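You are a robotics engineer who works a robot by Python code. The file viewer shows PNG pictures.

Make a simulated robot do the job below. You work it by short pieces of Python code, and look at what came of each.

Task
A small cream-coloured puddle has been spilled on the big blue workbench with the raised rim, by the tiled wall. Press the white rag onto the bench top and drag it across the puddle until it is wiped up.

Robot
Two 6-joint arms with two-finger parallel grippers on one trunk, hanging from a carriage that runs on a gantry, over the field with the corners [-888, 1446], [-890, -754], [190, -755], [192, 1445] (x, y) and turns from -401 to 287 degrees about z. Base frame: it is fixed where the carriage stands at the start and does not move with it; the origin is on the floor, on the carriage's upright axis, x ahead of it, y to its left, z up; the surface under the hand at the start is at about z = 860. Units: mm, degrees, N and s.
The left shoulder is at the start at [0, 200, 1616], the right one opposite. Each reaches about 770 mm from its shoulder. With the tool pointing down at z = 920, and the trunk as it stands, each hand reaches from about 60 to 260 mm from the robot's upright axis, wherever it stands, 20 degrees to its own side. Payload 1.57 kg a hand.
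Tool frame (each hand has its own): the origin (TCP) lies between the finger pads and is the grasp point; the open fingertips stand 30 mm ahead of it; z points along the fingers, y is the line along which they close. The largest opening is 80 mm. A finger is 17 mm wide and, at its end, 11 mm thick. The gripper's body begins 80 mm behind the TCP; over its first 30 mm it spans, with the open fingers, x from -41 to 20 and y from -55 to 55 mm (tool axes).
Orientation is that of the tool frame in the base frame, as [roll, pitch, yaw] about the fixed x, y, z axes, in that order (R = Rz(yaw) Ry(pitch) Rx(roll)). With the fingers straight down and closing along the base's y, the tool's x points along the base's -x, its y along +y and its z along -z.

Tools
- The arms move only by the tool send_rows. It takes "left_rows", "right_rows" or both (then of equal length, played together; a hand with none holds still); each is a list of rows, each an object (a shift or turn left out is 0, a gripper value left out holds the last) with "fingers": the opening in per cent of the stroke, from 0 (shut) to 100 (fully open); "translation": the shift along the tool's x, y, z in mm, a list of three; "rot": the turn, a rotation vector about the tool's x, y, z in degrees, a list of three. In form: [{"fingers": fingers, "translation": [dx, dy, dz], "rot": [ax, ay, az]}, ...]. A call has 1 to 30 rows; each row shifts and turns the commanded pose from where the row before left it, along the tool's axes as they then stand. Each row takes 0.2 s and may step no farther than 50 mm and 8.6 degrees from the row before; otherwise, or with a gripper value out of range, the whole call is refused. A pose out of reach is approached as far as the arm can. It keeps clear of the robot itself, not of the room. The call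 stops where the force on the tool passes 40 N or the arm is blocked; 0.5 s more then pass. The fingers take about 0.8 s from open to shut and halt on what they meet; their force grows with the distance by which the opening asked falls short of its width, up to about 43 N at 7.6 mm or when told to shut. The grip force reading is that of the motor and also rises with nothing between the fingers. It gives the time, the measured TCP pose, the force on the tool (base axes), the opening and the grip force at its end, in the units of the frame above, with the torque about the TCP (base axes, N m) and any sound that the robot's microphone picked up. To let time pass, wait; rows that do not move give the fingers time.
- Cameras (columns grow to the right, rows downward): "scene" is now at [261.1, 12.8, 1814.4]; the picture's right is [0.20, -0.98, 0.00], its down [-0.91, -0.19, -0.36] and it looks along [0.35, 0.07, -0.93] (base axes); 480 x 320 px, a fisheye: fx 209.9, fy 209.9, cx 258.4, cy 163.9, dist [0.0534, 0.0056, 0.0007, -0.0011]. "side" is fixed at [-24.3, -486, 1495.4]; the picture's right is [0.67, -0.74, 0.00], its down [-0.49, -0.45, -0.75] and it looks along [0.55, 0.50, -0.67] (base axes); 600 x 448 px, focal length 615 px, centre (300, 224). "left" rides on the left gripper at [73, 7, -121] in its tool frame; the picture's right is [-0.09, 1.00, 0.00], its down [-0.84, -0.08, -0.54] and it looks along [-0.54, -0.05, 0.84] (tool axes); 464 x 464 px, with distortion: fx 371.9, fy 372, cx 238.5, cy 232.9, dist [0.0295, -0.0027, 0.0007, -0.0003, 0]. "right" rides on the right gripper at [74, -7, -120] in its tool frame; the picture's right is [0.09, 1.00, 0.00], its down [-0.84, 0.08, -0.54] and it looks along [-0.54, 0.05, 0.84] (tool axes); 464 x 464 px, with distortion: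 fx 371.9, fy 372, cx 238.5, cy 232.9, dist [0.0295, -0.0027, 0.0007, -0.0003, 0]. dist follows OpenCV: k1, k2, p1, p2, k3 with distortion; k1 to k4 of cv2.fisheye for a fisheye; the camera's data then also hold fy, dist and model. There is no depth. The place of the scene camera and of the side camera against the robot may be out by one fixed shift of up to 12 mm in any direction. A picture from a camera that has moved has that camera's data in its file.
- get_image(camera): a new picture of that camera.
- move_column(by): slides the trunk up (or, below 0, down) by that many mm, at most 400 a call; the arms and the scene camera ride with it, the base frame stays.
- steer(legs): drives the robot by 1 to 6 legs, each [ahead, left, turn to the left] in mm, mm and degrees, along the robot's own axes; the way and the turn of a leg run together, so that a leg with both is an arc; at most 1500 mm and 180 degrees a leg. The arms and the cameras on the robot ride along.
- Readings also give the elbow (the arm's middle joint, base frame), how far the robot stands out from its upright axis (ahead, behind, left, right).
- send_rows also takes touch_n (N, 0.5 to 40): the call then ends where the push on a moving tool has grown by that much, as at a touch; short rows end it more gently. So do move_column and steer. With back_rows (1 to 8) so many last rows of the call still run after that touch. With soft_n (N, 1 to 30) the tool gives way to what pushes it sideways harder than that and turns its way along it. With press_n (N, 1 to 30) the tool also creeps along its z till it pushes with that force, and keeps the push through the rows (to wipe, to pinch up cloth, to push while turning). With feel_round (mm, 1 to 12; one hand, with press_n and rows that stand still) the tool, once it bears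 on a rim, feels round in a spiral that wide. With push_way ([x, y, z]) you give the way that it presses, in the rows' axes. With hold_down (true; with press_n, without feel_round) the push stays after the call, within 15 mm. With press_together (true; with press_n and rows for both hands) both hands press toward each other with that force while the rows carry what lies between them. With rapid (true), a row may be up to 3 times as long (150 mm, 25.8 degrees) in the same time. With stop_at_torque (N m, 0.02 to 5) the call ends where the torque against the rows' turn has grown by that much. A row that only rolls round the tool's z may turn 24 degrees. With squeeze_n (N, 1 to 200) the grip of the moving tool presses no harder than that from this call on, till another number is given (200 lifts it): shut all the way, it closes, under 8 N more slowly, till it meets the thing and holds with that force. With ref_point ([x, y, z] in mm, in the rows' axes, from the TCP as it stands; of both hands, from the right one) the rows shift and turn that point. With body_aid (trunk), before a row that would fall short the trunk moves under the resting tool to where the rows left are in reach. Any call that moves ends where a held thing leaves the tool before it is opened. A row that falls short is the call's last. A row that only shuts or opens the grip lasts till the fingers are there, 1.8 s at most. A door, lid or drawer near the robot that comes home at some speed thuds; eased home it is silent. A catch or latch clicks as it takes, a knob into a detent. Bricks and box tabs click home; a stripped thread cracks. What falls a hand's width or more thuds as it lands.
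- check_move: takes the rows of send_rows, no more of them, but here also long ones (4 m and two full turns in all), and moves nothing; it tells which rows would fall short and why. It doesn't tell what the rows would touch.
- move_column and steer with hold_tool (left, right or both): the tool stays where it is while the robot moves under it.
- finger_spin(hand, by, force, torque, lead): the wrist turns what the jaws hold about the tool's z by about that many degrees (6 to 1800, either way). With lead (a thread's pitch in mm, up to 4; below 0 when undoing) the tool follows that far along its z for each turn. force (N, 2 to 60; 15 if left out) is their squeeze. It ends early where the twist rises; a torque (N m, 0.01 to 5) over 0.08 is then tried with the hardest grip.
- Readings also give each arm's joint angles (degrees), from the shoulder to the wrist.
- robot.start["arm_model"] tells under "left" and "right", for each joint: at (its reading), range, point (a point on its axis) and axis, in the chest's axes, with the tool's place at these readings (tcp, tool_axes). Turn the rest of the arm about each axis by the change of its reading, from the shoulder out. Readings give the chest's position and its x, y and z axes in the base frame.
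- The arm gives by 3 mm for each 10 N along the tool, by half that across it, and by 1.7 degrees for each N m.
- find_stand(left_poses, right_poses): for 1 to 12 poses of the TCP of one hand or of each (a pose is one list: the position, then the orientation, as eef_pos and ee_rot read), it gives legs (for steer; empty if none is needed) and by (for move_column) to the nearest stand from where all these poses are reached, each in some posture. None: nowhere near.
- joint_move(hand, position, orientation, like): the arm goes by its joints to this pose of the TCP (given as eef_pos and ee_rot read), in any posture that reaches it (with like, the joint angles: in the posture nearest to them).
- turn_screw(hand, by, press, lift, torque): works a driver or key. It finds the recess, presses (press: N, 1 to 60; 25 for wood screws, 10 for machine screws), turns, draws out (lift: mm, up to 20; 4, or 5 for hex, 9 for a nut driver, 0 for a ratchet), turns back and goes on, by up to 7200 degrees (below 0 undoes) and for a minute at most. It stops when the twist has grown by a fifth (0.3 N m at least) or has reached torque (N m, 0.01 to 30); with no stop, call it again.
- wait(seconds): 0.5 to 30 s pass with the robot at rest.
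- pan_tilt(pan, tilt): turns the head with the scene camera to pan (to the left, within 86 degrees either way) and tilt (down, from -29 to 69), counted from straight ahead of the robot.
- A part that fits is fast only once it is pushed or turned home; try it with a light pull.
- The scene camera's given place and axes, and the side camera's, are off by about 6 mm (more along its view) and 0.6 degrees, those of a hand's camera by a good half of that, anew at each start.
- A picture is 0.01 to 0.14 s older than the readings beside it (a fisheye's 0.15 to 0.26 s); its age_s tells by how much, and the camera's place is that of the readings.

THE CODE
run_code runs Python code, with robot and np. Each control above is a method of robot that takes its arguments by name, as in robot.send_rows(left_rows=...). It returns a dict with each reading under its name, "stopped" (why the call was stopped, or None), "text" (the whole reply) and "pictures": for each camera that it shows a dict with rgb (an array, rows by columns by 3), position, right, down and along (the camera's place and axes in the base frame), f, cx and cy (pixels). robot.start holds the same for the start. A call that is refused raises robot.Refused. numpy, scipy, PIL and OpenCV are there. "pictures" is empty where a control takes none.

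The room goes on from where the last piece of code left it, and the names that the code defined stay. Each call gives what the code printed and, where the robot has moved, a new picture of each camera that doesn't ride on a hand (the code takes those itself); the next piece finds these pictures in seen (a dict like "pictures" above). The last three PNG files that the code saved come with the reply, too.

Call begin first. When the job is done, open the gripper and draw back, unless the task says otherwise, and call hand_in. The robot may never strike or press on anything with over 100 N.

Request:
begin()

```text
The code runs in /workdir/runs/start0.
t: 0.0
left_eef_pos: [396.4, 22.0, 1069.3]
left_ee_rot: [-179.9, 0.2, 179.9]
left_wrist_force: [-0.2, 0.3, -0.1]
left_torque: [-0.01, -0.03, 0.0]
left_grip_width: 80.1
left_gripper_force: 0.1
left_joint angles: [-24.2, 52.1, 0.0, 3.0, 0.0, -55.0, 24.2]
left_elbow: [237.4, 94.7, 1455.6]
right_eef_pos: [376.6, -320.3, 1020.6]
right_ee_rot: [179.9, 0.1, -179.9]
right_wrist_force: [-0.4, -1.2, 0.0]
right_torque: [0.0, -0.01, -0.01]
right_grip_width: 80.0
right_gripper_force: 0.1
right_joint angles: [18.0, 40.5, 0.0, 14.5, 0.0, -55.0, -18.0]
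right_elbow: [209.7, -266.5, 1405.4]
trunk travel left (down, up): [-615.0, 21.0]
robot x, y, heading: [5.4, 1.1, 0.1]
stands out: [444.0, 94.0, 283.0, 377.0]
chest position: [0.3, 0.5, 1616.1]
chest axes: [[1.0, 0.0, 0.0], [0.0, 1.0, 0.0], [0.0, 0.0, 1.0]]
head pan, tilt: [11.8, 68.8]
at 0 s; pictures: scene, side
```

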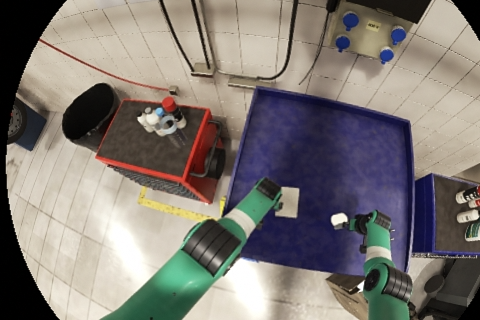

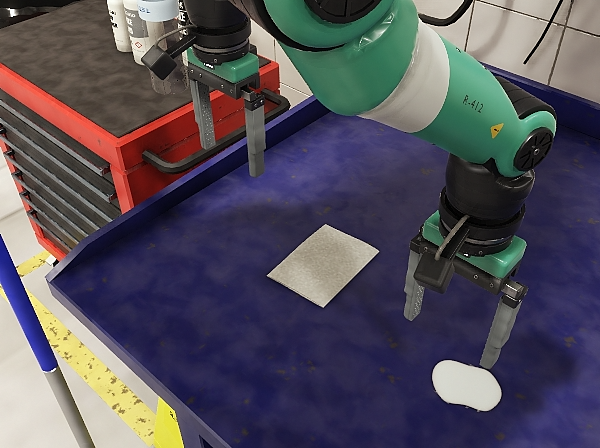

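```python
from PIL import Image
import cv2
print(robot.start.keys())
print(robot.start['arm_model'])
P={}
for c in ['left','right','side','scene']:
    r=robot.get_image(camera=c)
    p=r['pictures'][c]; P[c]=p
    print(c,{k:v for k,v in p.items() if k!='rgb'})
Image.fromarray(P['left']['rgb']).resize((928,928),Image.LANCZOS).save('l.png')
Image.fromarray(P['right']['rgb']).resize((928,928),Image.LANCZOS).save('r.png')
Image.fromarray(P['side']['rgb']).resize((1200,896),Image.LANCZOS).save('s.png')
```

```text
dict_keys(['stopped', 'text', 't', 'left_eef_pos', 'left_ee_rot', 'left_wrist_force', 'left_torque', 'left_grip_width', 'left_gripper_force', 'left_joint angles', 'left_elbow', 'right_eef_pos', 'right_ee_rot', 'right_wrist_force', 'right_torque', 'right_grip_width', 'right_gripper_force', 'right_joint angles', 'right_elbow', 'trunk travel left (down, up)', 'robot x, y, heading', 'stands out', 'chest position', 'chest axes', 'head pan, tilt', 'pictures', 'arm_model'])
{'left': {'at': [-24.23, 52.14, 0.0, 3.02, 0.0, -55.0, 24.23], 'range': [[-107.0, 107.0], [-66.0, 124.0], [0.0, 0.0], [2.0, 147.0], [-164.0, 164.0], [-55.0, 115.0], [-172.0, 172.0]], 'point': [[0.0, 199.6, 95.2], [0.0, 199.6, 0.0], [65.4, 170.1, -55.7], [236.8, 93.0, -159.5], [275.7, 75.5, -229.9], [395.4, 21.7, -321.2], [395.5, 21.6, -391.2]], 'axis': [[0.0, 0.0, 1.0], [-0.4104, -0.9119, 0.0], [0.0, 0.0, 0.0], [-0.4104, -0.9119, 0.0], [-0.7485, 0.3368, 0.5712], [-0.4104, -0.9119, 0.0], [-0.0026, 0.0011, 1.0]], 'slides': [False, False, False, False, False, False, False], 'tcp': [395.9, 21.4, -546.2], 'tool_axes': [[-1.0, 0.0, -0.0026], [0.0, 1.0, -0.0011], [0.0026, -0.0011, -1.0]]}, 'right': {'at': [17.98, 40.49, 0.0, 14.52, 0.0, -55.0, -17.98], 'range': [[-107.0, 107.0], [-66.0, 124.0], [0.0, 0.0],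 [2.0, 147.0], [-164.0, 164.0], [-55.0, 115.0], [-172.0, 172.0]], 'point': [[0.0, -199.6, 95.2], [0.0, -199.6, 0.0], [56.1, -217.8, -69.1], [211.2, -268.1, -208.7], [251.6, -281.2, -279.2], [376.2, -321.7, -370.9], [376.2, -321.7, -440.9]], 'axis': [[0.0, 0.0, -1.0], [-0.3087, -0.9512, 0.0], [0.0, 0.0, 0.0], [-0.3087, -0.9512, 0.0], [0.7792, -0.2529, -0.5735], [-0.3086, -0.9512, 0.0001], [0.0, -0.0001, -1.0]], 'slides': [False, False, False, False, False, False, False], 'tcp': [376.2, -321.7, -595.9], 'tool_axes': [[-1.0, 0.0, 0.0], [0.0, 1.0, -0.0001], [0.0, -0.0001, -1.0]]}}
left {'position': array([ 322.1,   28.9, 1190.4]), 'right': array([ 0.0911,  0.9958, -0.    ]), 'down': array([ 0.8349, -0.0764,  0.5452]), 'along': array([ 0.5429, -0.0497, -0.8383]), 'f': 371.9, 'cx': 238.5, 'cy': 232.9, 'fy': 372.0, 'dist': array([ 0.0295, -0.0027,  0.0007, -0.0003,  0.    ]), 'model': 'radial', 'age_s': 0.083}
right {'position': array([ 302.9, -329.3, 1139.6]), 'right': array([-0.092 ,  0.9958,  0.0011]), 'down': array([0.8364, 0.0766, 0.5428]), 'along': array([ 0.5404,  0.0508, -0.8399]), 'f': 371.9, 'cx': 238.5, 'cy': 232.9, 'fy': 372.0, 'dist': array([ 0.0295, -0.0027,  0.0007, -0.0003,  0.    ]), 'model': 'radial', 'age_s': 0.083}
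side {'position': array([ -24.3, -486. , 1495.4]), 'right': array([ 0.6743, -0.7384,  0.    ]), 'down': array([-0.492 , -0.4492, -0.7458]), 'along': array([ 0.5507,  0.5029, -0.6662]), 'f': 615.4, 'cx': 300.0, 'cy': 224.0, 'age_s': 0.082}
scene {'position': array([ 261.1,   12.8, 1814.4]), 'right': array([ 0.2045, -0.9789,  0.    ]), 'down': array([-0.9123, -0.1906, -0.3624]), 'along': array([ 0.3547,  0.0741, -0.932 ]), 'f': 209.9, 'cx': 258.4, 'cy': 163.9, 'fy': 209.9, 'dist': array([ 0.0534,  0.0056,  0.0007, -0.0011]), 'model': 'fisheye', 'age_s': 0.216}
at 0 s; pictures: l.png, r.png, s.png
```

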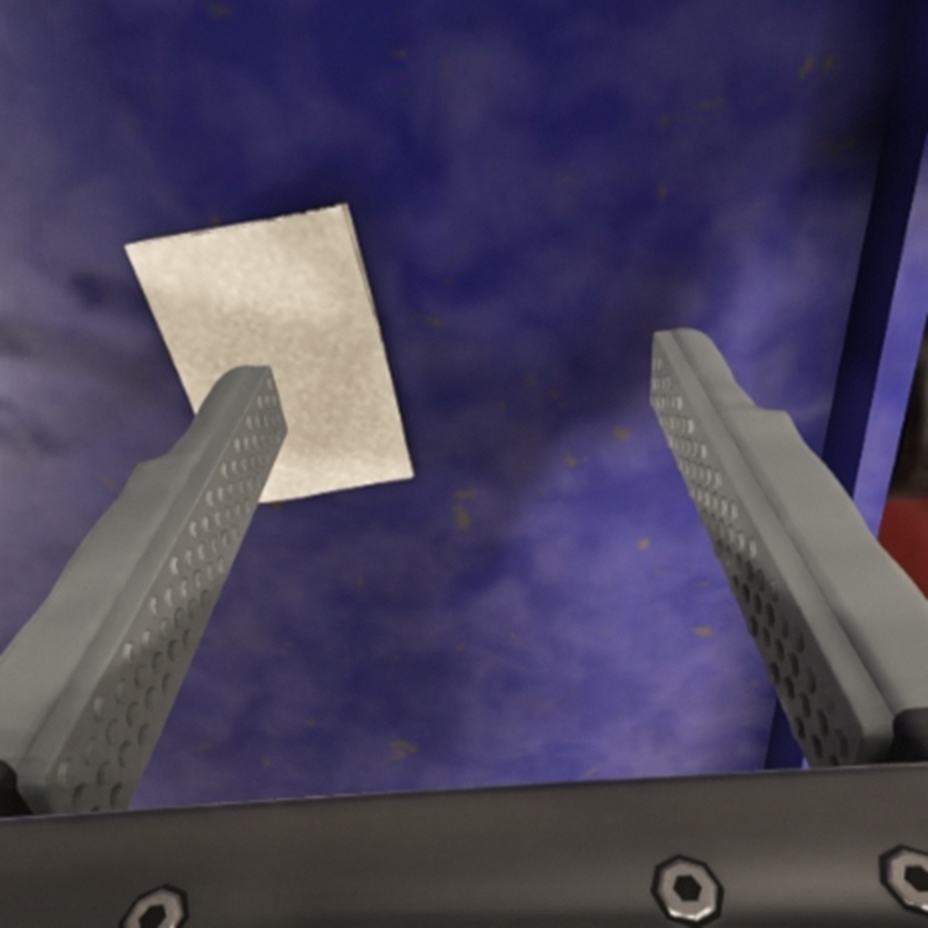

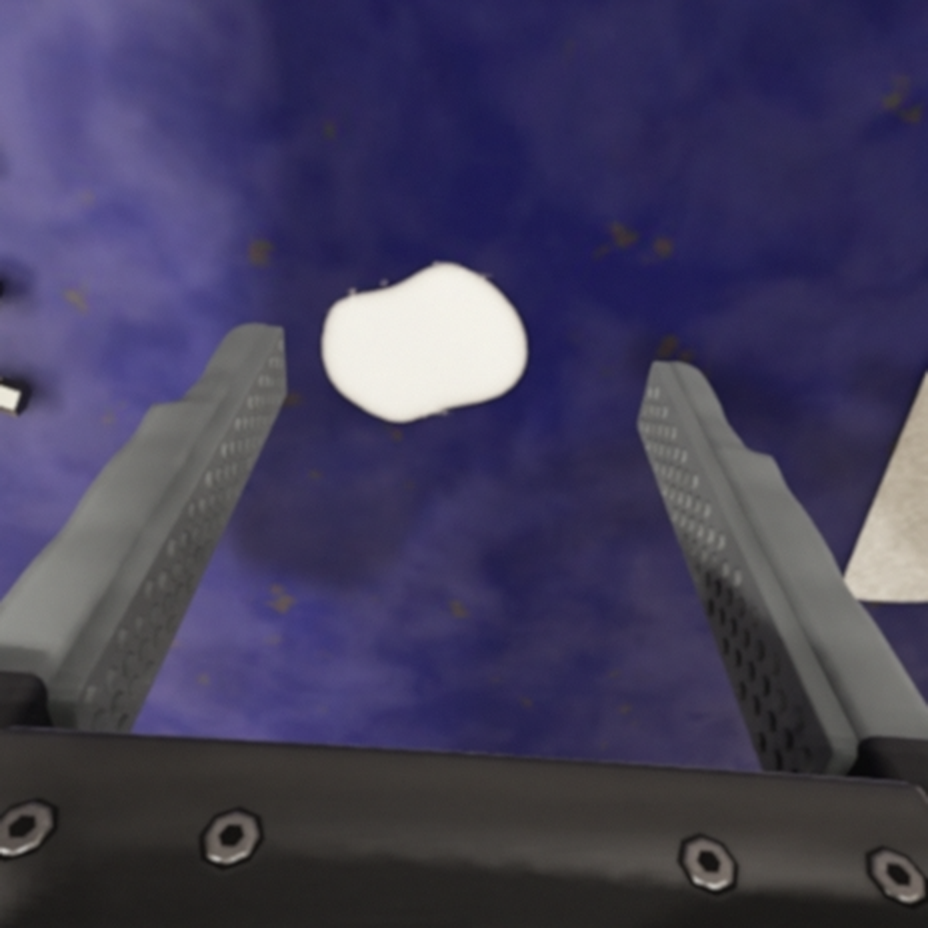

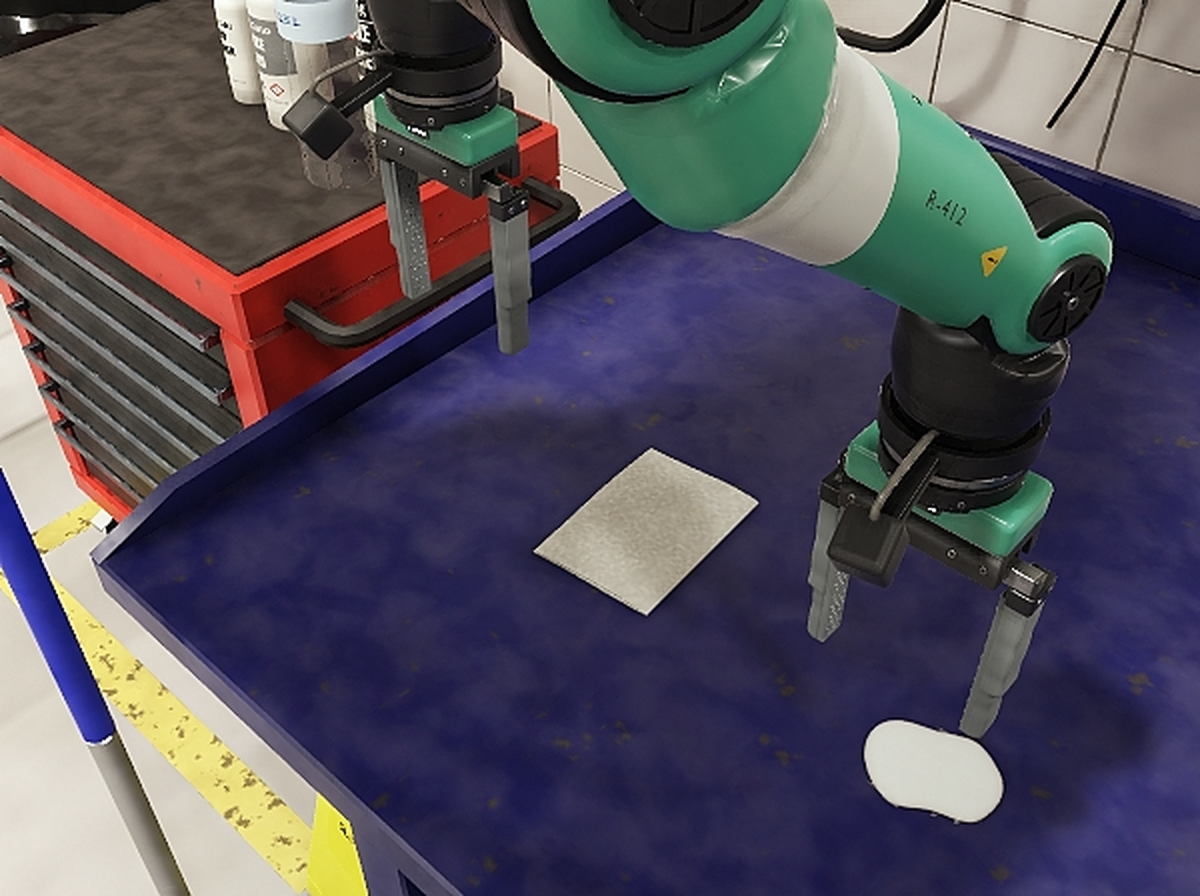

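```python
def ray(p,u,v):
    K=np.array([[p['f'],0,p['cx']],[0,p.get('fy',p['f']),p['cy']],[0,0,1]],float)
    pt=np.array([[[u,v]]],float)
    if p.get('model')=='fisheye':
        n=cv2.fisheye.undistortPoints(pt,K,np.array(p['dist'],float).reshape(4,1))[0,0]
    elif 'dist' in p:
        n=cv2.undistortPoints(pt,K,np.array(p['dist'],float))[0,0]
    else:
        n=np.array([(u-p['cx'])/p['f'],(v-p['cy'])/p['f']])
    d=np.array(p['right'])*n[0]+np.array(p['down'])*n[1]+np.array(p['along'])
    return np.array(p['position'],float),d/np.linalg.norm(d)
def onz(p,u,v,z):
    o,d=ray(p,u,v); return o+d*(z-o[2])/d[2]
def tri(*rs):
    A=np.zeros((3,3));b=np.zeros(3)
    for o,d in rs:
        M=np.eye(3)-np.outer(d,d);A+=M;b+=M@o
    x=np.linalg.solve(A,b)
    return x,[np.linalg.norm(np.cross(x-o,d)) for o,d in rs]
def proj(p,X):
    X=np.atleast_2d(np.array(X,float))-np.array(p['position'])
    c=np.stack([X@p['right'],X@p['down'],X@p['along']],1)
    K=np.array([[p['f'],0,p['cx']],[0,p.get('fy',p['f']),p['cy']],[0,0,1]],float)
    if p.get('model')=='fisheye':
        return cv2.fisheye.projectPoints(c.reshape(-1,1,3),np.zeros(3),np.zeros(3),K,np.array(p['dist'],float))[0].reshape(-1,2)
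    return cv2.projectPoints(c,np.zeros(3),np.zeros(3),K,np.array(p.get('dist',np.zeros(5)),float))[0].reshape(-1,2)
np.set_printoptions(precision=1,suppress=True)
h=lambda a:(a[0]/2-.25,a[1]/2-.25)
for l,s in [((125,245),(648,613)),((346,204),(534,551)),((413,476),(652,448))]:
    print(tri(ray(P['left'],*h(l)),ray(P['side'],*h(s))))
for s in [(648,613),(534,551),(652,448),(758,502)]:
    print('side',onz(P['side'],*h(s),860))
for l in [(125,245),(346,204),(413,476)]:
    print('left',onz(P['left'],*h(l),860))
print(tri(ray(P['right'],*h((425,345))),ray(P['side'],*h((933,771)))))
for r_ in [(323,345),(527,345),(445,263),(400,421),(10,395),(0,285)]:
    print('pud',onz(P['right'],*h(r_),860))
Image.fromarray(P['scene']['rgb'][60:320,200:480]).resize((1120,1040),Image.LANCZOS).save('sc.png')
```

```text
(array([ 406.7, -138. ,  851.9]), [np.float64(1.4589246807007015), np.float64(1.4589246807008256)])
(array([398.6, -36.5, 847.1]), [np.float64(1.5068543855849224), np.float64(1.5068543855849748)])
(array([542.8, -26.5, 848.4]), [np.float64(3.3745422373287832), np.float64(3.3745422373286074)])
side [ 399.6 -142.2  860. ]
side [388.6 -45.1 860. ]
side [528.3 -35.4 860. ]
side [ 535.6 -132.3  860. ]
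left [ 406.  -134.8  860. ]
left [397.1 -34.7 860. ]
left [539.1 -25.6 860. ]
(array([ 442. , -341.2,  828.1]), [np.float64(1.6519023156812178), np.float64(1.6519023156811998)])
pud [ 430.4 -379.9  860. ]
pud [ 422.8 -297.8  860. ]
pud [ 392.4 -333.1  860. ]
pud [ 462.7 -347.7  860. ]
pud [ 465.3 -509.6  860. ]
pud [ 417.2 -501.6  860. ]
at 0 s; pictures: sc.png
```

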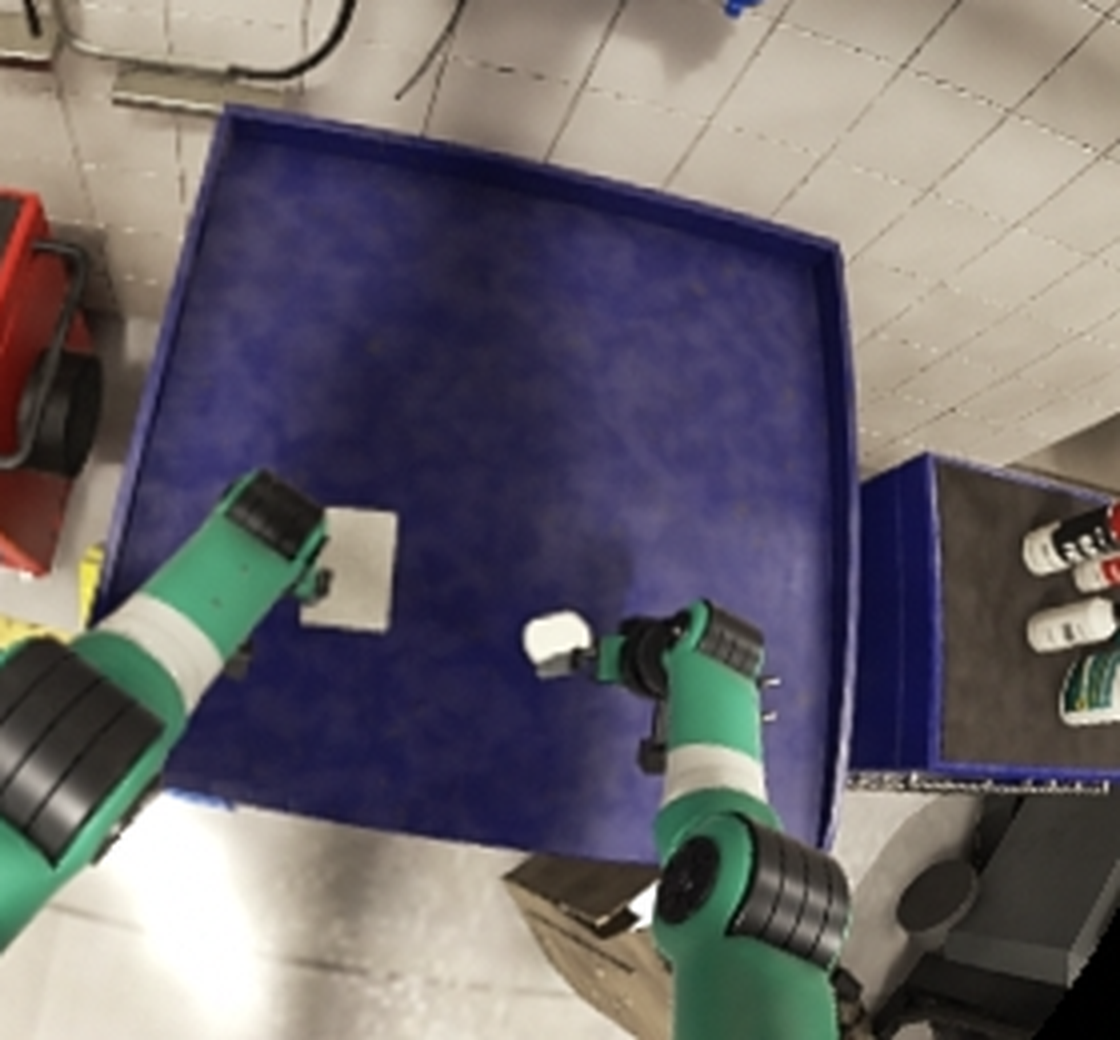

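```python
poses=[[472,-85,875,180,0,180],[472,-85,980,180,0,180],[435,-340,875,180,0,180],[380,-420,875,180,0,180],[500,-420,875,180,0,180],[380,-250,875,180,0,180],[435,-340,980,180,0,180]]
r=robot.find_stand(right_poses=poses); print(r['text'])
r=robot.find_stand(right_poses=[p[:3]+[180,0,90] for p in poses]); print(r['text'])
r=robot.find_stand(right_poses=[p[:3]+[180,0,-90] for p in poses]); print(r['text'])
im=P['left']['rgb'][80:270,40:230]
Image.fromarray(im).resize((950,950),Image.BICUBIC).save('l.png')
im=P['side']['rgb'][205:325,250:400]
Image.fromarray(im).resize((1050,840),Image.BICUBIC).save('s.png')
```

```text
legs: None
by: None
legs: None
by: None
legs: None
by: None
at 0 s; pictures: scene, side, l.png, s.png
```

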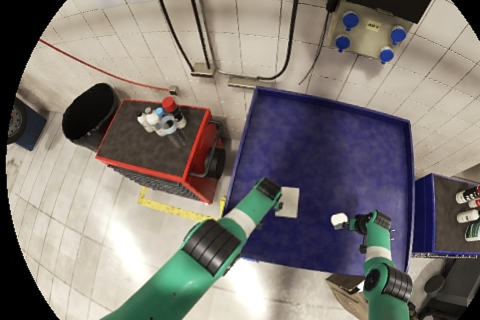

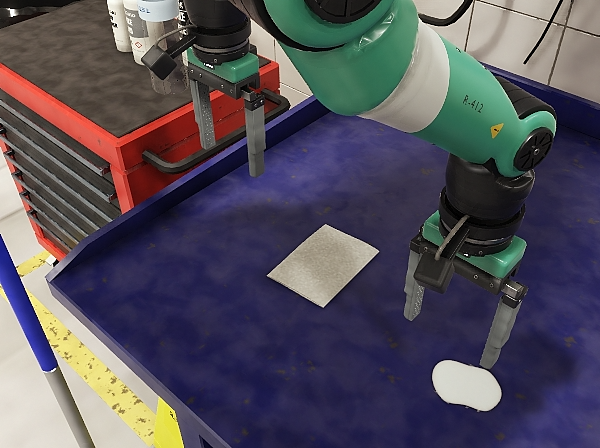

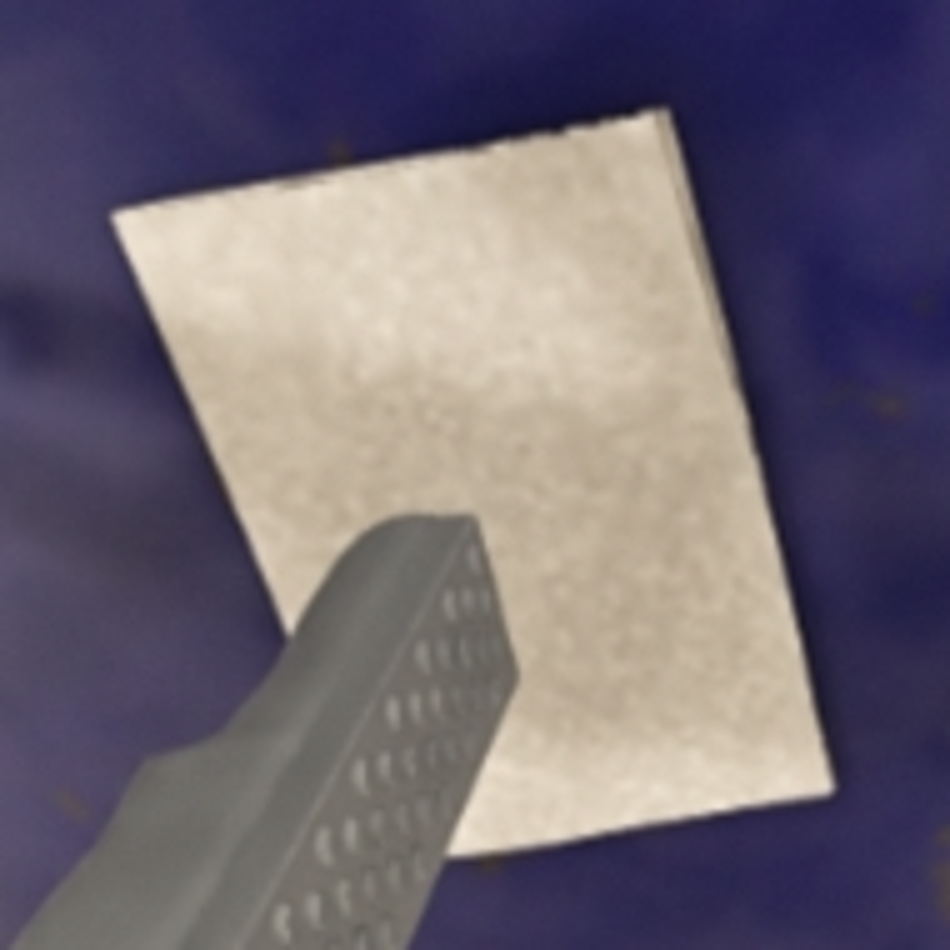

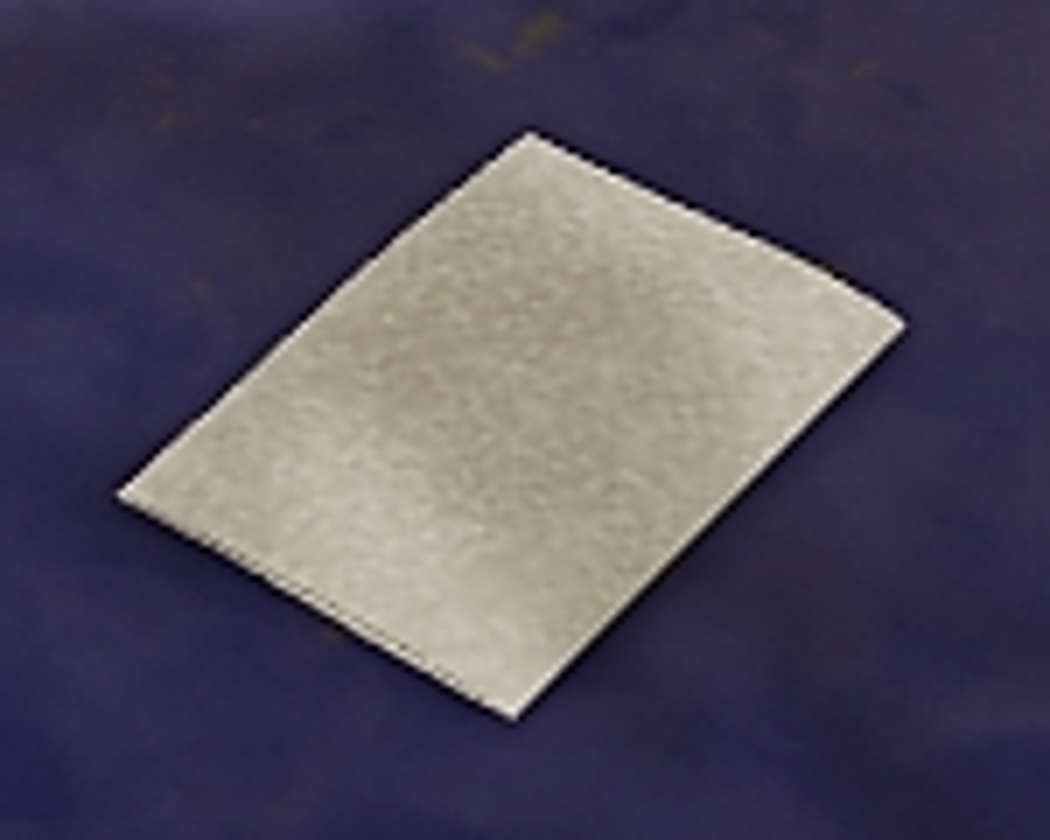

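```python
for p in poses:
    r=robot.find_stand(right_poses=[p]); print(p,r['text'].replace('\n',' '))
for ps in [[poses[0],poses[2]],[poses[0],poses[2],poses[3],poses[4],poses[5]]]:
    r=robot.find_stand(right_poses=ps); print(r['text'].replace('\n',' '))
from scipy.spatial.transform import Rotation as Ro
from scipy.optimize import least_squares
AM=robot.start['arm_model']
def fk(side,q):
    m=AM[side];T=np.eye(4)
    for i in range(7):
        a=np.array(m['axis'][i],float)
        if np.linalg.norm(a)<.1: continue
        R=Ro.from_rotvec(a/np.linalg.norm(a)*np.radians(q[i]-m['at'][i])).as_matrix()
        p=np.array(m['point'][i]);A=np.eye(4);A[:3,:3]=R;A[:3,3]=p-R@p
        T=T@A
    return T[:3,:3]@np.array(m['tcp'])+T[:3,3],T[:3,:3]@np.array(m['tool_axes']).T
for j2 in [-30,-15,0,15,30,45,52]:
    print(j2,[fk('right',[0,j2,0,j4,0,-(j2+j4),0])[0][[0,2]].round() for j4 in [3,55-j2]])
print(fk('right',[0,20,0,20,0,-40,0]))
```

```text
[472, -85, 875, 180, 0, 180] legs: [[187.6, 75.1, 0.0], [0.0, 0.0, 60.0]] by: -100.0
[472, -85, 980, 180, 0, 180] legs: [[187.6, 75.1, 0.0], [0.0, 0.0, 60.0]] by: 0.0
[435, -340, 875, 180, 0, 180] legs: [[187.5, -149.9, 0.0], [0.0, 0.0, 60.0]] by: -100.0
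[380, -420, 875, 180, 0, 180] legs: [[187.5, -149.9, 0.0], [0.0, 0.0, 30.0]] by: -100.0
[500, -420, 875, 180, 0, 180] legs: [[187.4, -224.9, 0.0], [0.0, 0.0, 60.0]] by: -100.0
[380, -250, 875, 180, 0, 180] legs: [[150.0, -75.0, 0.0], [0.0, 0.0, 60.0]] by: -100.0
[435, -340, 980, 180, 0, 180] legs: [[150.0, -150.0, 0.0], [0.0, 0.0, 60.0]] by: 0.0
legs: None by: None
legs: None by: None
-30 [array([-259., -698.]), array([  51., -666.])]
-15 [array([-128., -749.]), array([ 127., -688.])]
0 [array([  12., -764.]), array([ 207., -690.])]
15 [array([ 151., -743.]), array([ 284., -671.])]
30 [array([ 280., -686.]), array([ 354., -633.])]
45 [array([ 390., -598.]), array([ 411., -578.])]
52 [array([ 433., -547.]), array([ 433., -547.])]
(array([ 260.5, -199.6, -699.8]), array([[-1., -0., -0.],
       [-0.,  1., -0.],
       [ 0., -0., -1.]]))
at 0 s; pictures: scene, side
```

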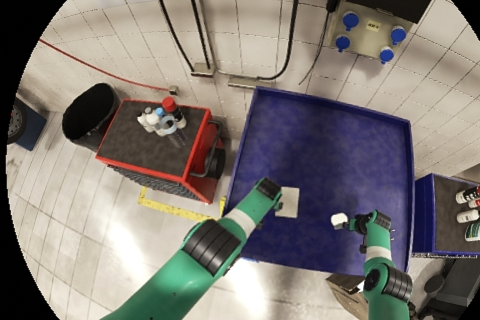

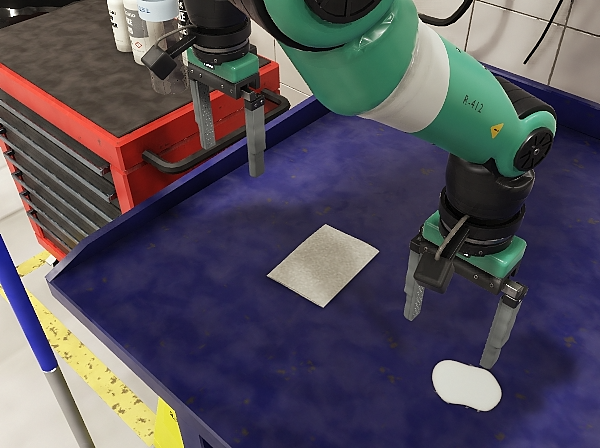

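```python
r=robot.steer(legs=[[182,-95,0],[0,0,32]]); print(r['text'])
S=r
```

```text
t: 3.3
left_eef_pos: [507.1, 133.4, 1069.2]
left_ee_rot: [-179.8, 0.2, -148.1]
left_wrist_force: [0.3, -0.6, -0.9]
left_torque: [0.03, 0.0, 0.0]
left_grip_width: 80.1
left_gripper_force: 0.0
left_joint angles: [-24.2, 52.1, 0.0, 3.0, 0.0, -55.0, 24.2]
left_elbow: [331.7, 108.8, 1455.4]
right_eef_pos: [671.5, -168.6, 1019.5]
right_ee_rot: [-180.0, 0.0, -148.1]
right_wrist_force: [-0.3, 0.4, 0.6]
right_torque: [-0.02, -0.01, -0.02]
right_grip_width: 80.0
right_gripper_force: 0.0
right_joint angles: [18.0, 40.5, 0.0, 14.5, 0.0, -55.0, -17.9]
right_elbow: [502.7, -209.4, 1407.6]
trunk travel left (down, up): [-615.0, 21.0]
robot x, y, heading: [183.0, -92.7, 31.8]
stands out: [444.0, 94.0, 283.0, 377.0]
chest position: [182.2, -95.3, 1615.7]
chest axes: [[0.8488, 0.5286, 0.0], [-0.5286, 0.8488, -0.0001], [0.0, 0.0001, 1.0]]
head pan, tilt: [11.8, 68.8]
at 3 s; pictures: scene, side
```

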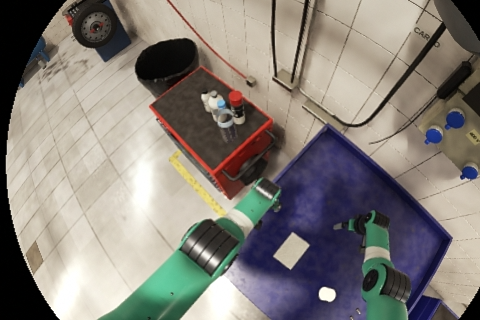

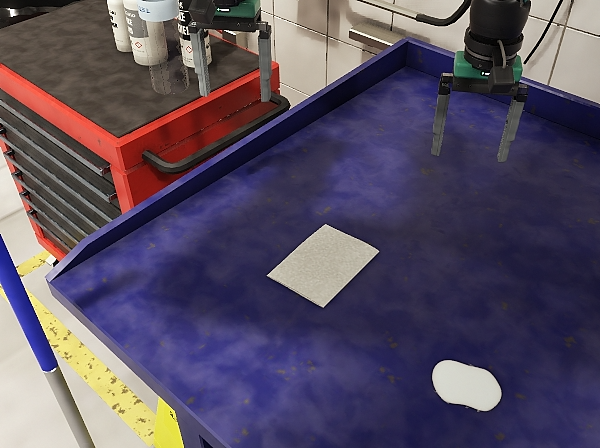

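```python
def Rm(rpy): return Ro.from_euler('xyz',rpy,degrees=True)
def cur(side='right'): return np.array(S[side+'_eef_pos'],float),Rm(S[side+'_ee_rot'])
def mkrows(wps,side='right',step=25,astep=6,fingers=None,start=None):
    p,R=start if start is not None else cur(side)
    rows=[]
    for (q,Q) in wps:
        q=np.array(q,float)
        if Q is None: Q=R
        dr=(R.inv()*Q).as_rotvec()
        n=max(1,int(np.ceil(max(np.linalg.norm(q-p)/step,np.degrees(np.linalg.norm(dr))/astep)-1e-6)))
        d=(q-p)/n
        for i in range(n):
            row={'translation':[float(x) for x in R.inv().apply(d)],'rot':[float(x) for x in np.degrees(dr/n)]}
            if fingers is not None: row['fingers']=fingers
            rows.append(row); R=R*Ro.from_rotvec(dr/n)
        p=q
    return rows
def show(r,side='right'):
    print('t',r['t'],'stopped',r['stopped'],'pos',r[side+'_eef_pos'],'rot',r[side+'_ee_rot'],'F',r[side+'_wrist_force'],'T',r[side+'_torque'],'w',r[side+'_grip_width'],'q',r[side+'_joint angles'],'chest',r['chest position'])
    ex=[l for l in r['text'].split('\n') if not any(l.startswith(k) for k in ['t:','left_','right_','trunk travel','robot x','stands out','chest','head pan'])]
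    if ex: print('  ',ex)
def send(rows,side='right',**k):
    global S
    S=robot.send_rows(**{side+'_rows':rows},**k); show(S,side); return S
def pic(c,fn=None,scale=2,crop=None):
    p=robot.get_image(camera=c)['pictures'][c]
    if fn:
        im=p['rgb'] if crop is None else p['rgb'][crop[1]:crop[3],crop[0]:crop[2]]
        Image.fromarray(im).resize((im.shape[1]*scale,im.shape[0]*scale),Image.BICUBIC).save(fn)
    return p
C=np.array(S['chest position']);CA=np.array(S['chest axes']).T
q0=np.array(S['right_joint angles']);q1=np.array([-12,20,0,25,0,-45,-50.3])
wps=[]
for t in np.linspace(0,1,13)[1:]:
    p,R=fk('right',q0+(q1-q0)*t); wps.append((C+CA@p,Ro.from_matrix(CA@R)))
print(wps[-1][0],wps[-1][1].as_euler('xyz',degrees=True))
rows=mkrows(wps,step=40,astep=8)
print(len(rows),robot.check_move(right_rows=rows)['text'])
```

```text
[487.6 -72.3 927.6] [180.   -0.  -85.8]
12 every row is in reach
at 3 s; pictures: scene, side
```

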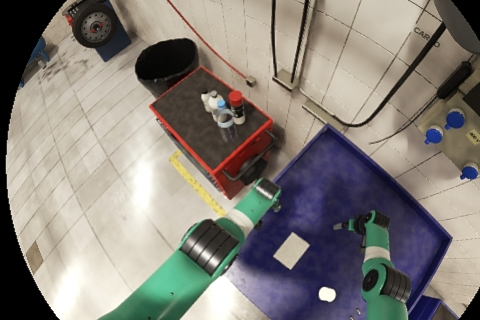

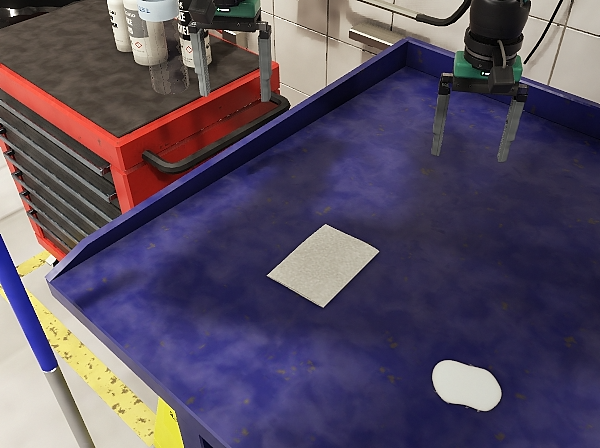

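```python
send(rows)
send(mkrows([([472,-95,926],Rm([180,0,-85.7]))]))
pr=pic('right','r.png'); pl=pic('left','l.png')
print(pr['position'])
```

```text
t 6.1 stopped None pos [486.7, -72.9, 929.5] rot [-180.0, -0.2, -85.7] F [0.0, 0.7, 0.4] T [0.01, -0.04, -0.03] w 80.0 q [-12.0, 18.7, 0.0, 28.0, -0.3, -46.8, -50.4] chest [182.2, -95.2, 1616.0]
   ["right joints allow a turn about the tool's z of: [220.0, -120.0]"]
t 7.0 stopped None pos [473.1, -94.9, 924.7] rot [179.9, -0.2, -85.8] F [-0.1, -0.5, -0.4] T [0.0, -0.01, -0.01] w 80.0 q [-10.5, 10.9, 0.0, 39.7, -0.1, -50.8, -51.8] chest [182.1, -95.3, 1616.0]
   ["right joints allow a turn about the tool's z of: [220.0, -120.0]"]
[ 486.6 -167.5 1045.3]
at 7 s; pictures: scene, side, r.png, l.png
```

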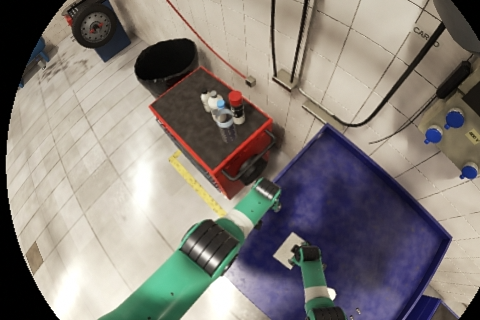

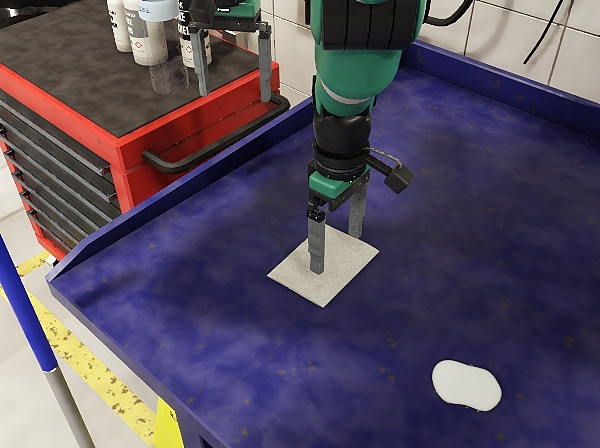

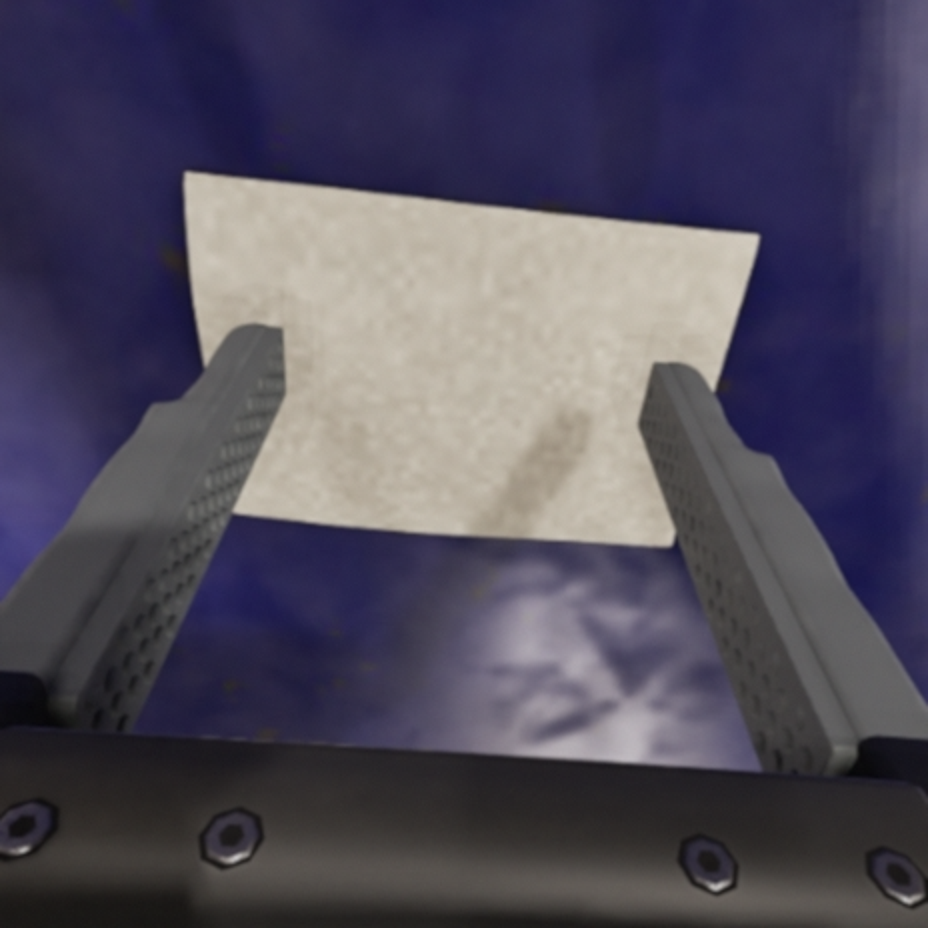

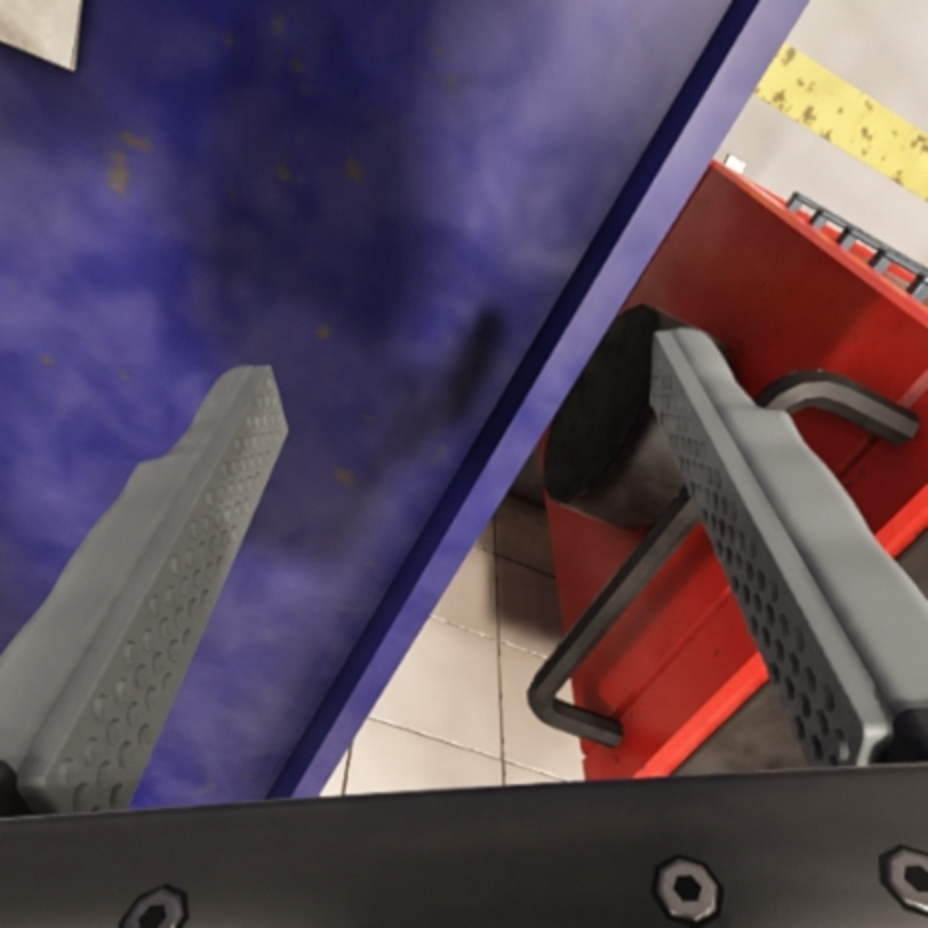

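```python
print(tri(ray(pr,*h((759,235))),ray(P['left'],*h((125,245)))))
print(tri(ray(pr,*h((673,547))),ray(P['left'],*h((346,204)))))
print(tri(ray(pr,*h((759,235))),ray(P['side'],*h((648,613)))))
print(tri(ray(pr,*h((185,172))),ray(P['side'],*h((758,502)))))
for z in (850,860):
  print([onz(pr,*h(a),z) for a in [(185,172),(759,235),(673,547)]])
send([{'fingers':62}])
S=robot.move_column(by=-50,touch_n=2.5); show(S)
pr2=pic('right','r.png')
```

```text
(array([ 407.7, -131. ,  862.4]), [np.float64(3.407069243371637), np.float64(3.407069243371587)])
(array([398.8, -33. , 861.2]), [np.float64(2.458241121669067), np.float64(2.4582411216691105)])
(array([ 406.7, -130.8,  848.8]), [np.float64(4.990107053680982), np.float64(4.9901070536809815)])
(array([ 557.3, -115.5,  834.2]), [np.float64(2.6167116005269606), np.float64(2.616711600527072)])
[array([ 550.9, -117.3,  850. ]), array([ 405.2, -126.2,  850. ]), array([395.4, -23.1, 850. ])]
[array([ 547.6, -119.8,  860. ]), array([ 409.4, -128.3,  860. ]), array([400.1, -30.5, 860. ])]
t 7.7 stopped None pos [473.0, -95.0, 924.7] rot [-179.7, 0.3, -85.8] F [-0.2, -0.6, 0.1] T [0.04, 0.0, -0.02] w 50.1 q [-10.4, 10.3, 0.0, 40.7, -0.1, -50.6, -51.9] chest [182.1, -95.3, 1616.0]
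   ["right joints allow a turn about the tool's z of: [220.0, -120.0]"]
t 10.5 stopped the force on the tool changed by as much as was asked; the commanded pose is now the measured one pos [472.5, -94.7, 893.5] rot [-179.8, 0.2, -85.8] F [-1.0, 0.4, 1.8] T [0.0, -0.01, 0.02] w 50.1 q [-10.5, 10.7, 0.0, 40.0, 0.0, -50.4, -51.9] chest [181.9, -94.6, 1585.0]
   ['stopped: the force on the tool changed by as much as was asked; the commanded pose is now the measured one']
at 10 s; pictures: scene, side, r.png
```

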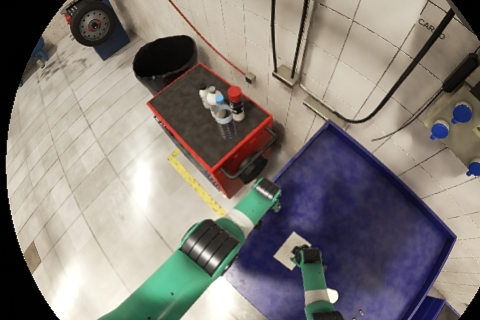

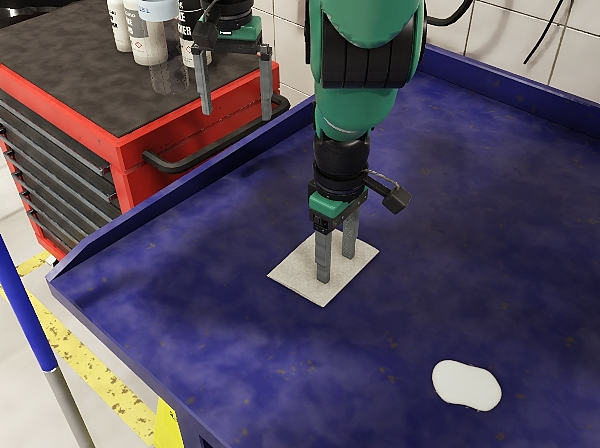

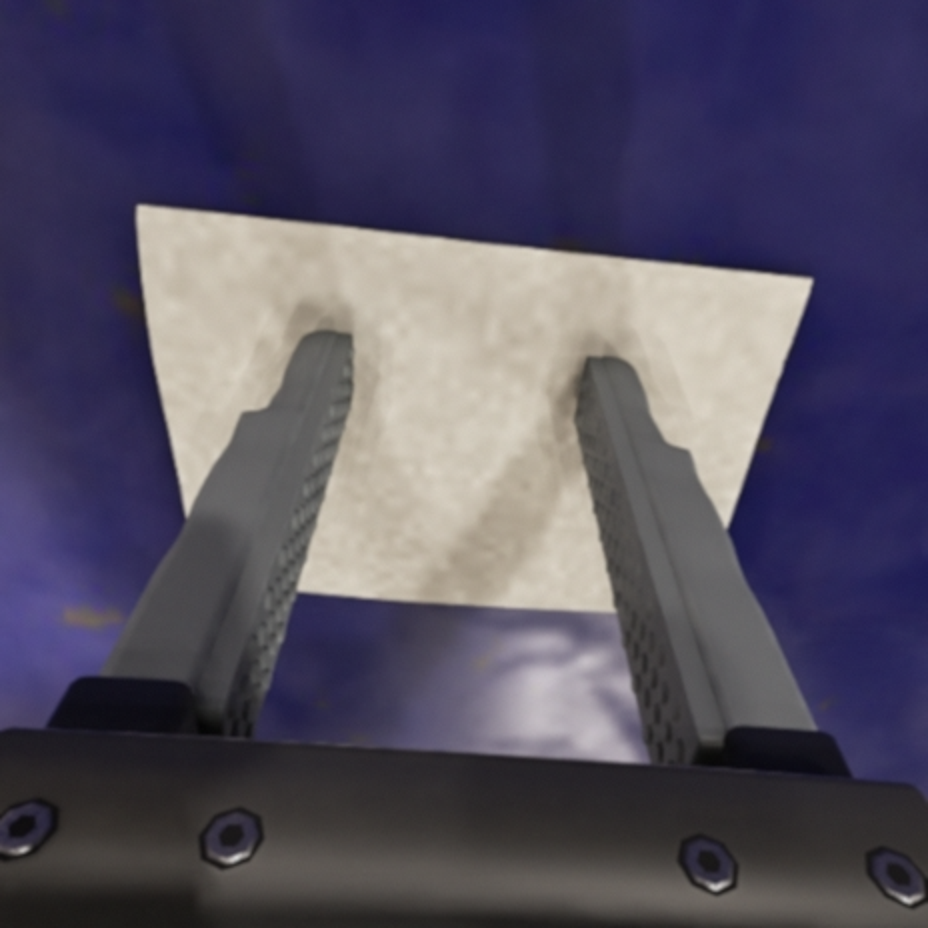

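```python
S=robot.move_column(by=8,hold_tool='right'); show(S)
send([{}]*5,press_n=8)
p,R=cur()
rows=mkrows([([445,-180,p[2]],None)],step=8)
print(robot.check_move(right_rows=rows)['text'])
send(rows,press_n=8)
pr=pic('right','r.png')
```

```text
t 11.3 stopped None pos [472.5, -94.8, 893.6] rot [-179.7, 0.3, -85.8] F [0.0, -0.4, 2.1] T [-0.02, 0.02, -0.01] w 50.1 q [-10.5, 13.6, 0.0, 32.3, 0.0, -45.6, -51.9] chest [183.4, -94.7, 1592.8]
t 12.7 stopped None pos [472.8, -94.6, 893.1] rot [-179.8, 0.2, -85.8] F [-1.4, -0.7, 6.2] T [0.0, 0.07, 0.0] w 50.1 q [-10.4, 13.9, 0.0, 31.7, 0.0, -45.4, -51.9] chest [183.4, -94.8, 1592.4]
   ["right joints allow a turn about the tool's z of: [220.0, -120.0]"]
every row is in reach
t 15.8 stopped None pos [447.9, -179.7, 893.1] rot [-179.7, 0.4, -85.8] F [1.2, 2.3, 7.0] T [0.0, 0.06, -0.05] w 50.1 q [4.2, -3.9, 0.0, 56.3, 0.3, -52.0, -66.7] chest [183.5, -94.7, 1592.5]
   ["right joints allow a turn about the tool's z of: [240.0, -100.0]"]
at 16 s; pictures: scene, side, r.png
```

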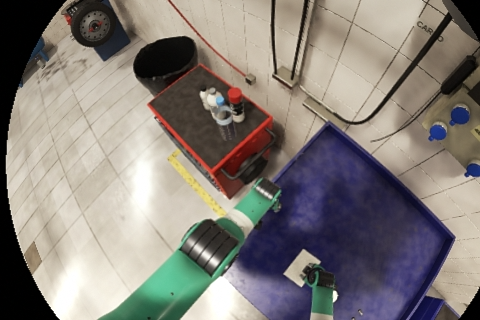

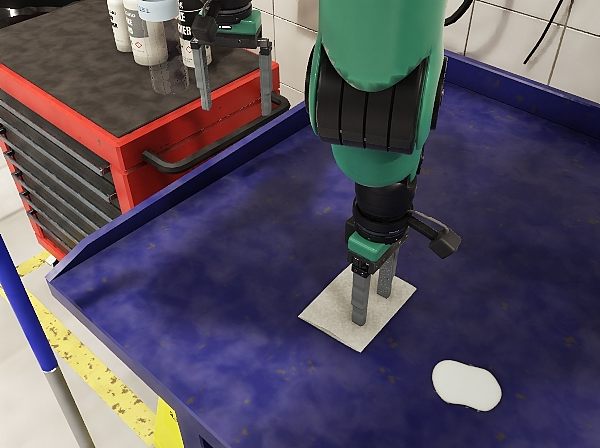

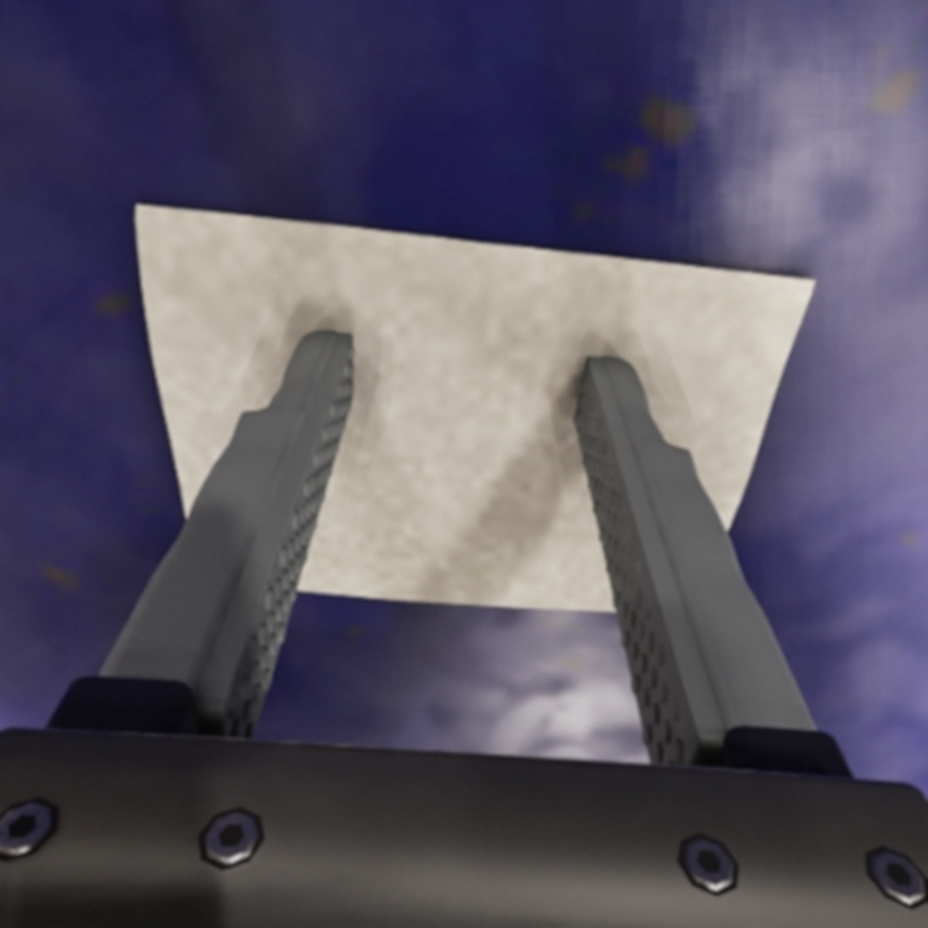

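```python
p,R=cur()
rows=mkrows([([427,-255,p[2]],None)],step=8)
send(rows,press_n=10)
p,R=cur()
rows=mkrows([([427,-405,p[2]],None)],step=6)
print(robot.check_move(right_rows=rows)['text'])
send(rows,press_n=10)
pr=pic('right','r.png'); ps=pic('side','s.png',4,(360,270,600,448))
```

```text
t 18.4 stopped None pos [426.7, -254.9, 892.9] rot [-179.7, 0.4, -85.8] F [1.3, 1.5, 11.1] T [0.04, 0.13, -0.01] w 50.1 q [29.1, -11.4, 0.0, 63.4, 0.5, -51.7, -91.7] chest [183.6, -94.7, 1592.5]
   ["right joints allow a turn about the tool's z of: [260.0, -80.0]"]
every row is in reach
t 24.1 stopped None pos [426.5, -406.1, 892.7] rot [-179.8, 0.4, -85.7] F [-0.9, 3.4, 9.3] T [0.08, 0.14, -0.02] w 50.1 q [78.1, 0.5, 0.0, 51.2, 0.5, -51.9, -140.8] chest [183.5, -94.7, 1592.5]
   ["right joints allow a turn about the tool's z of: [310.0, -30.0]"]
at 24 s; pictures: scene, side, r.png, s.png
```

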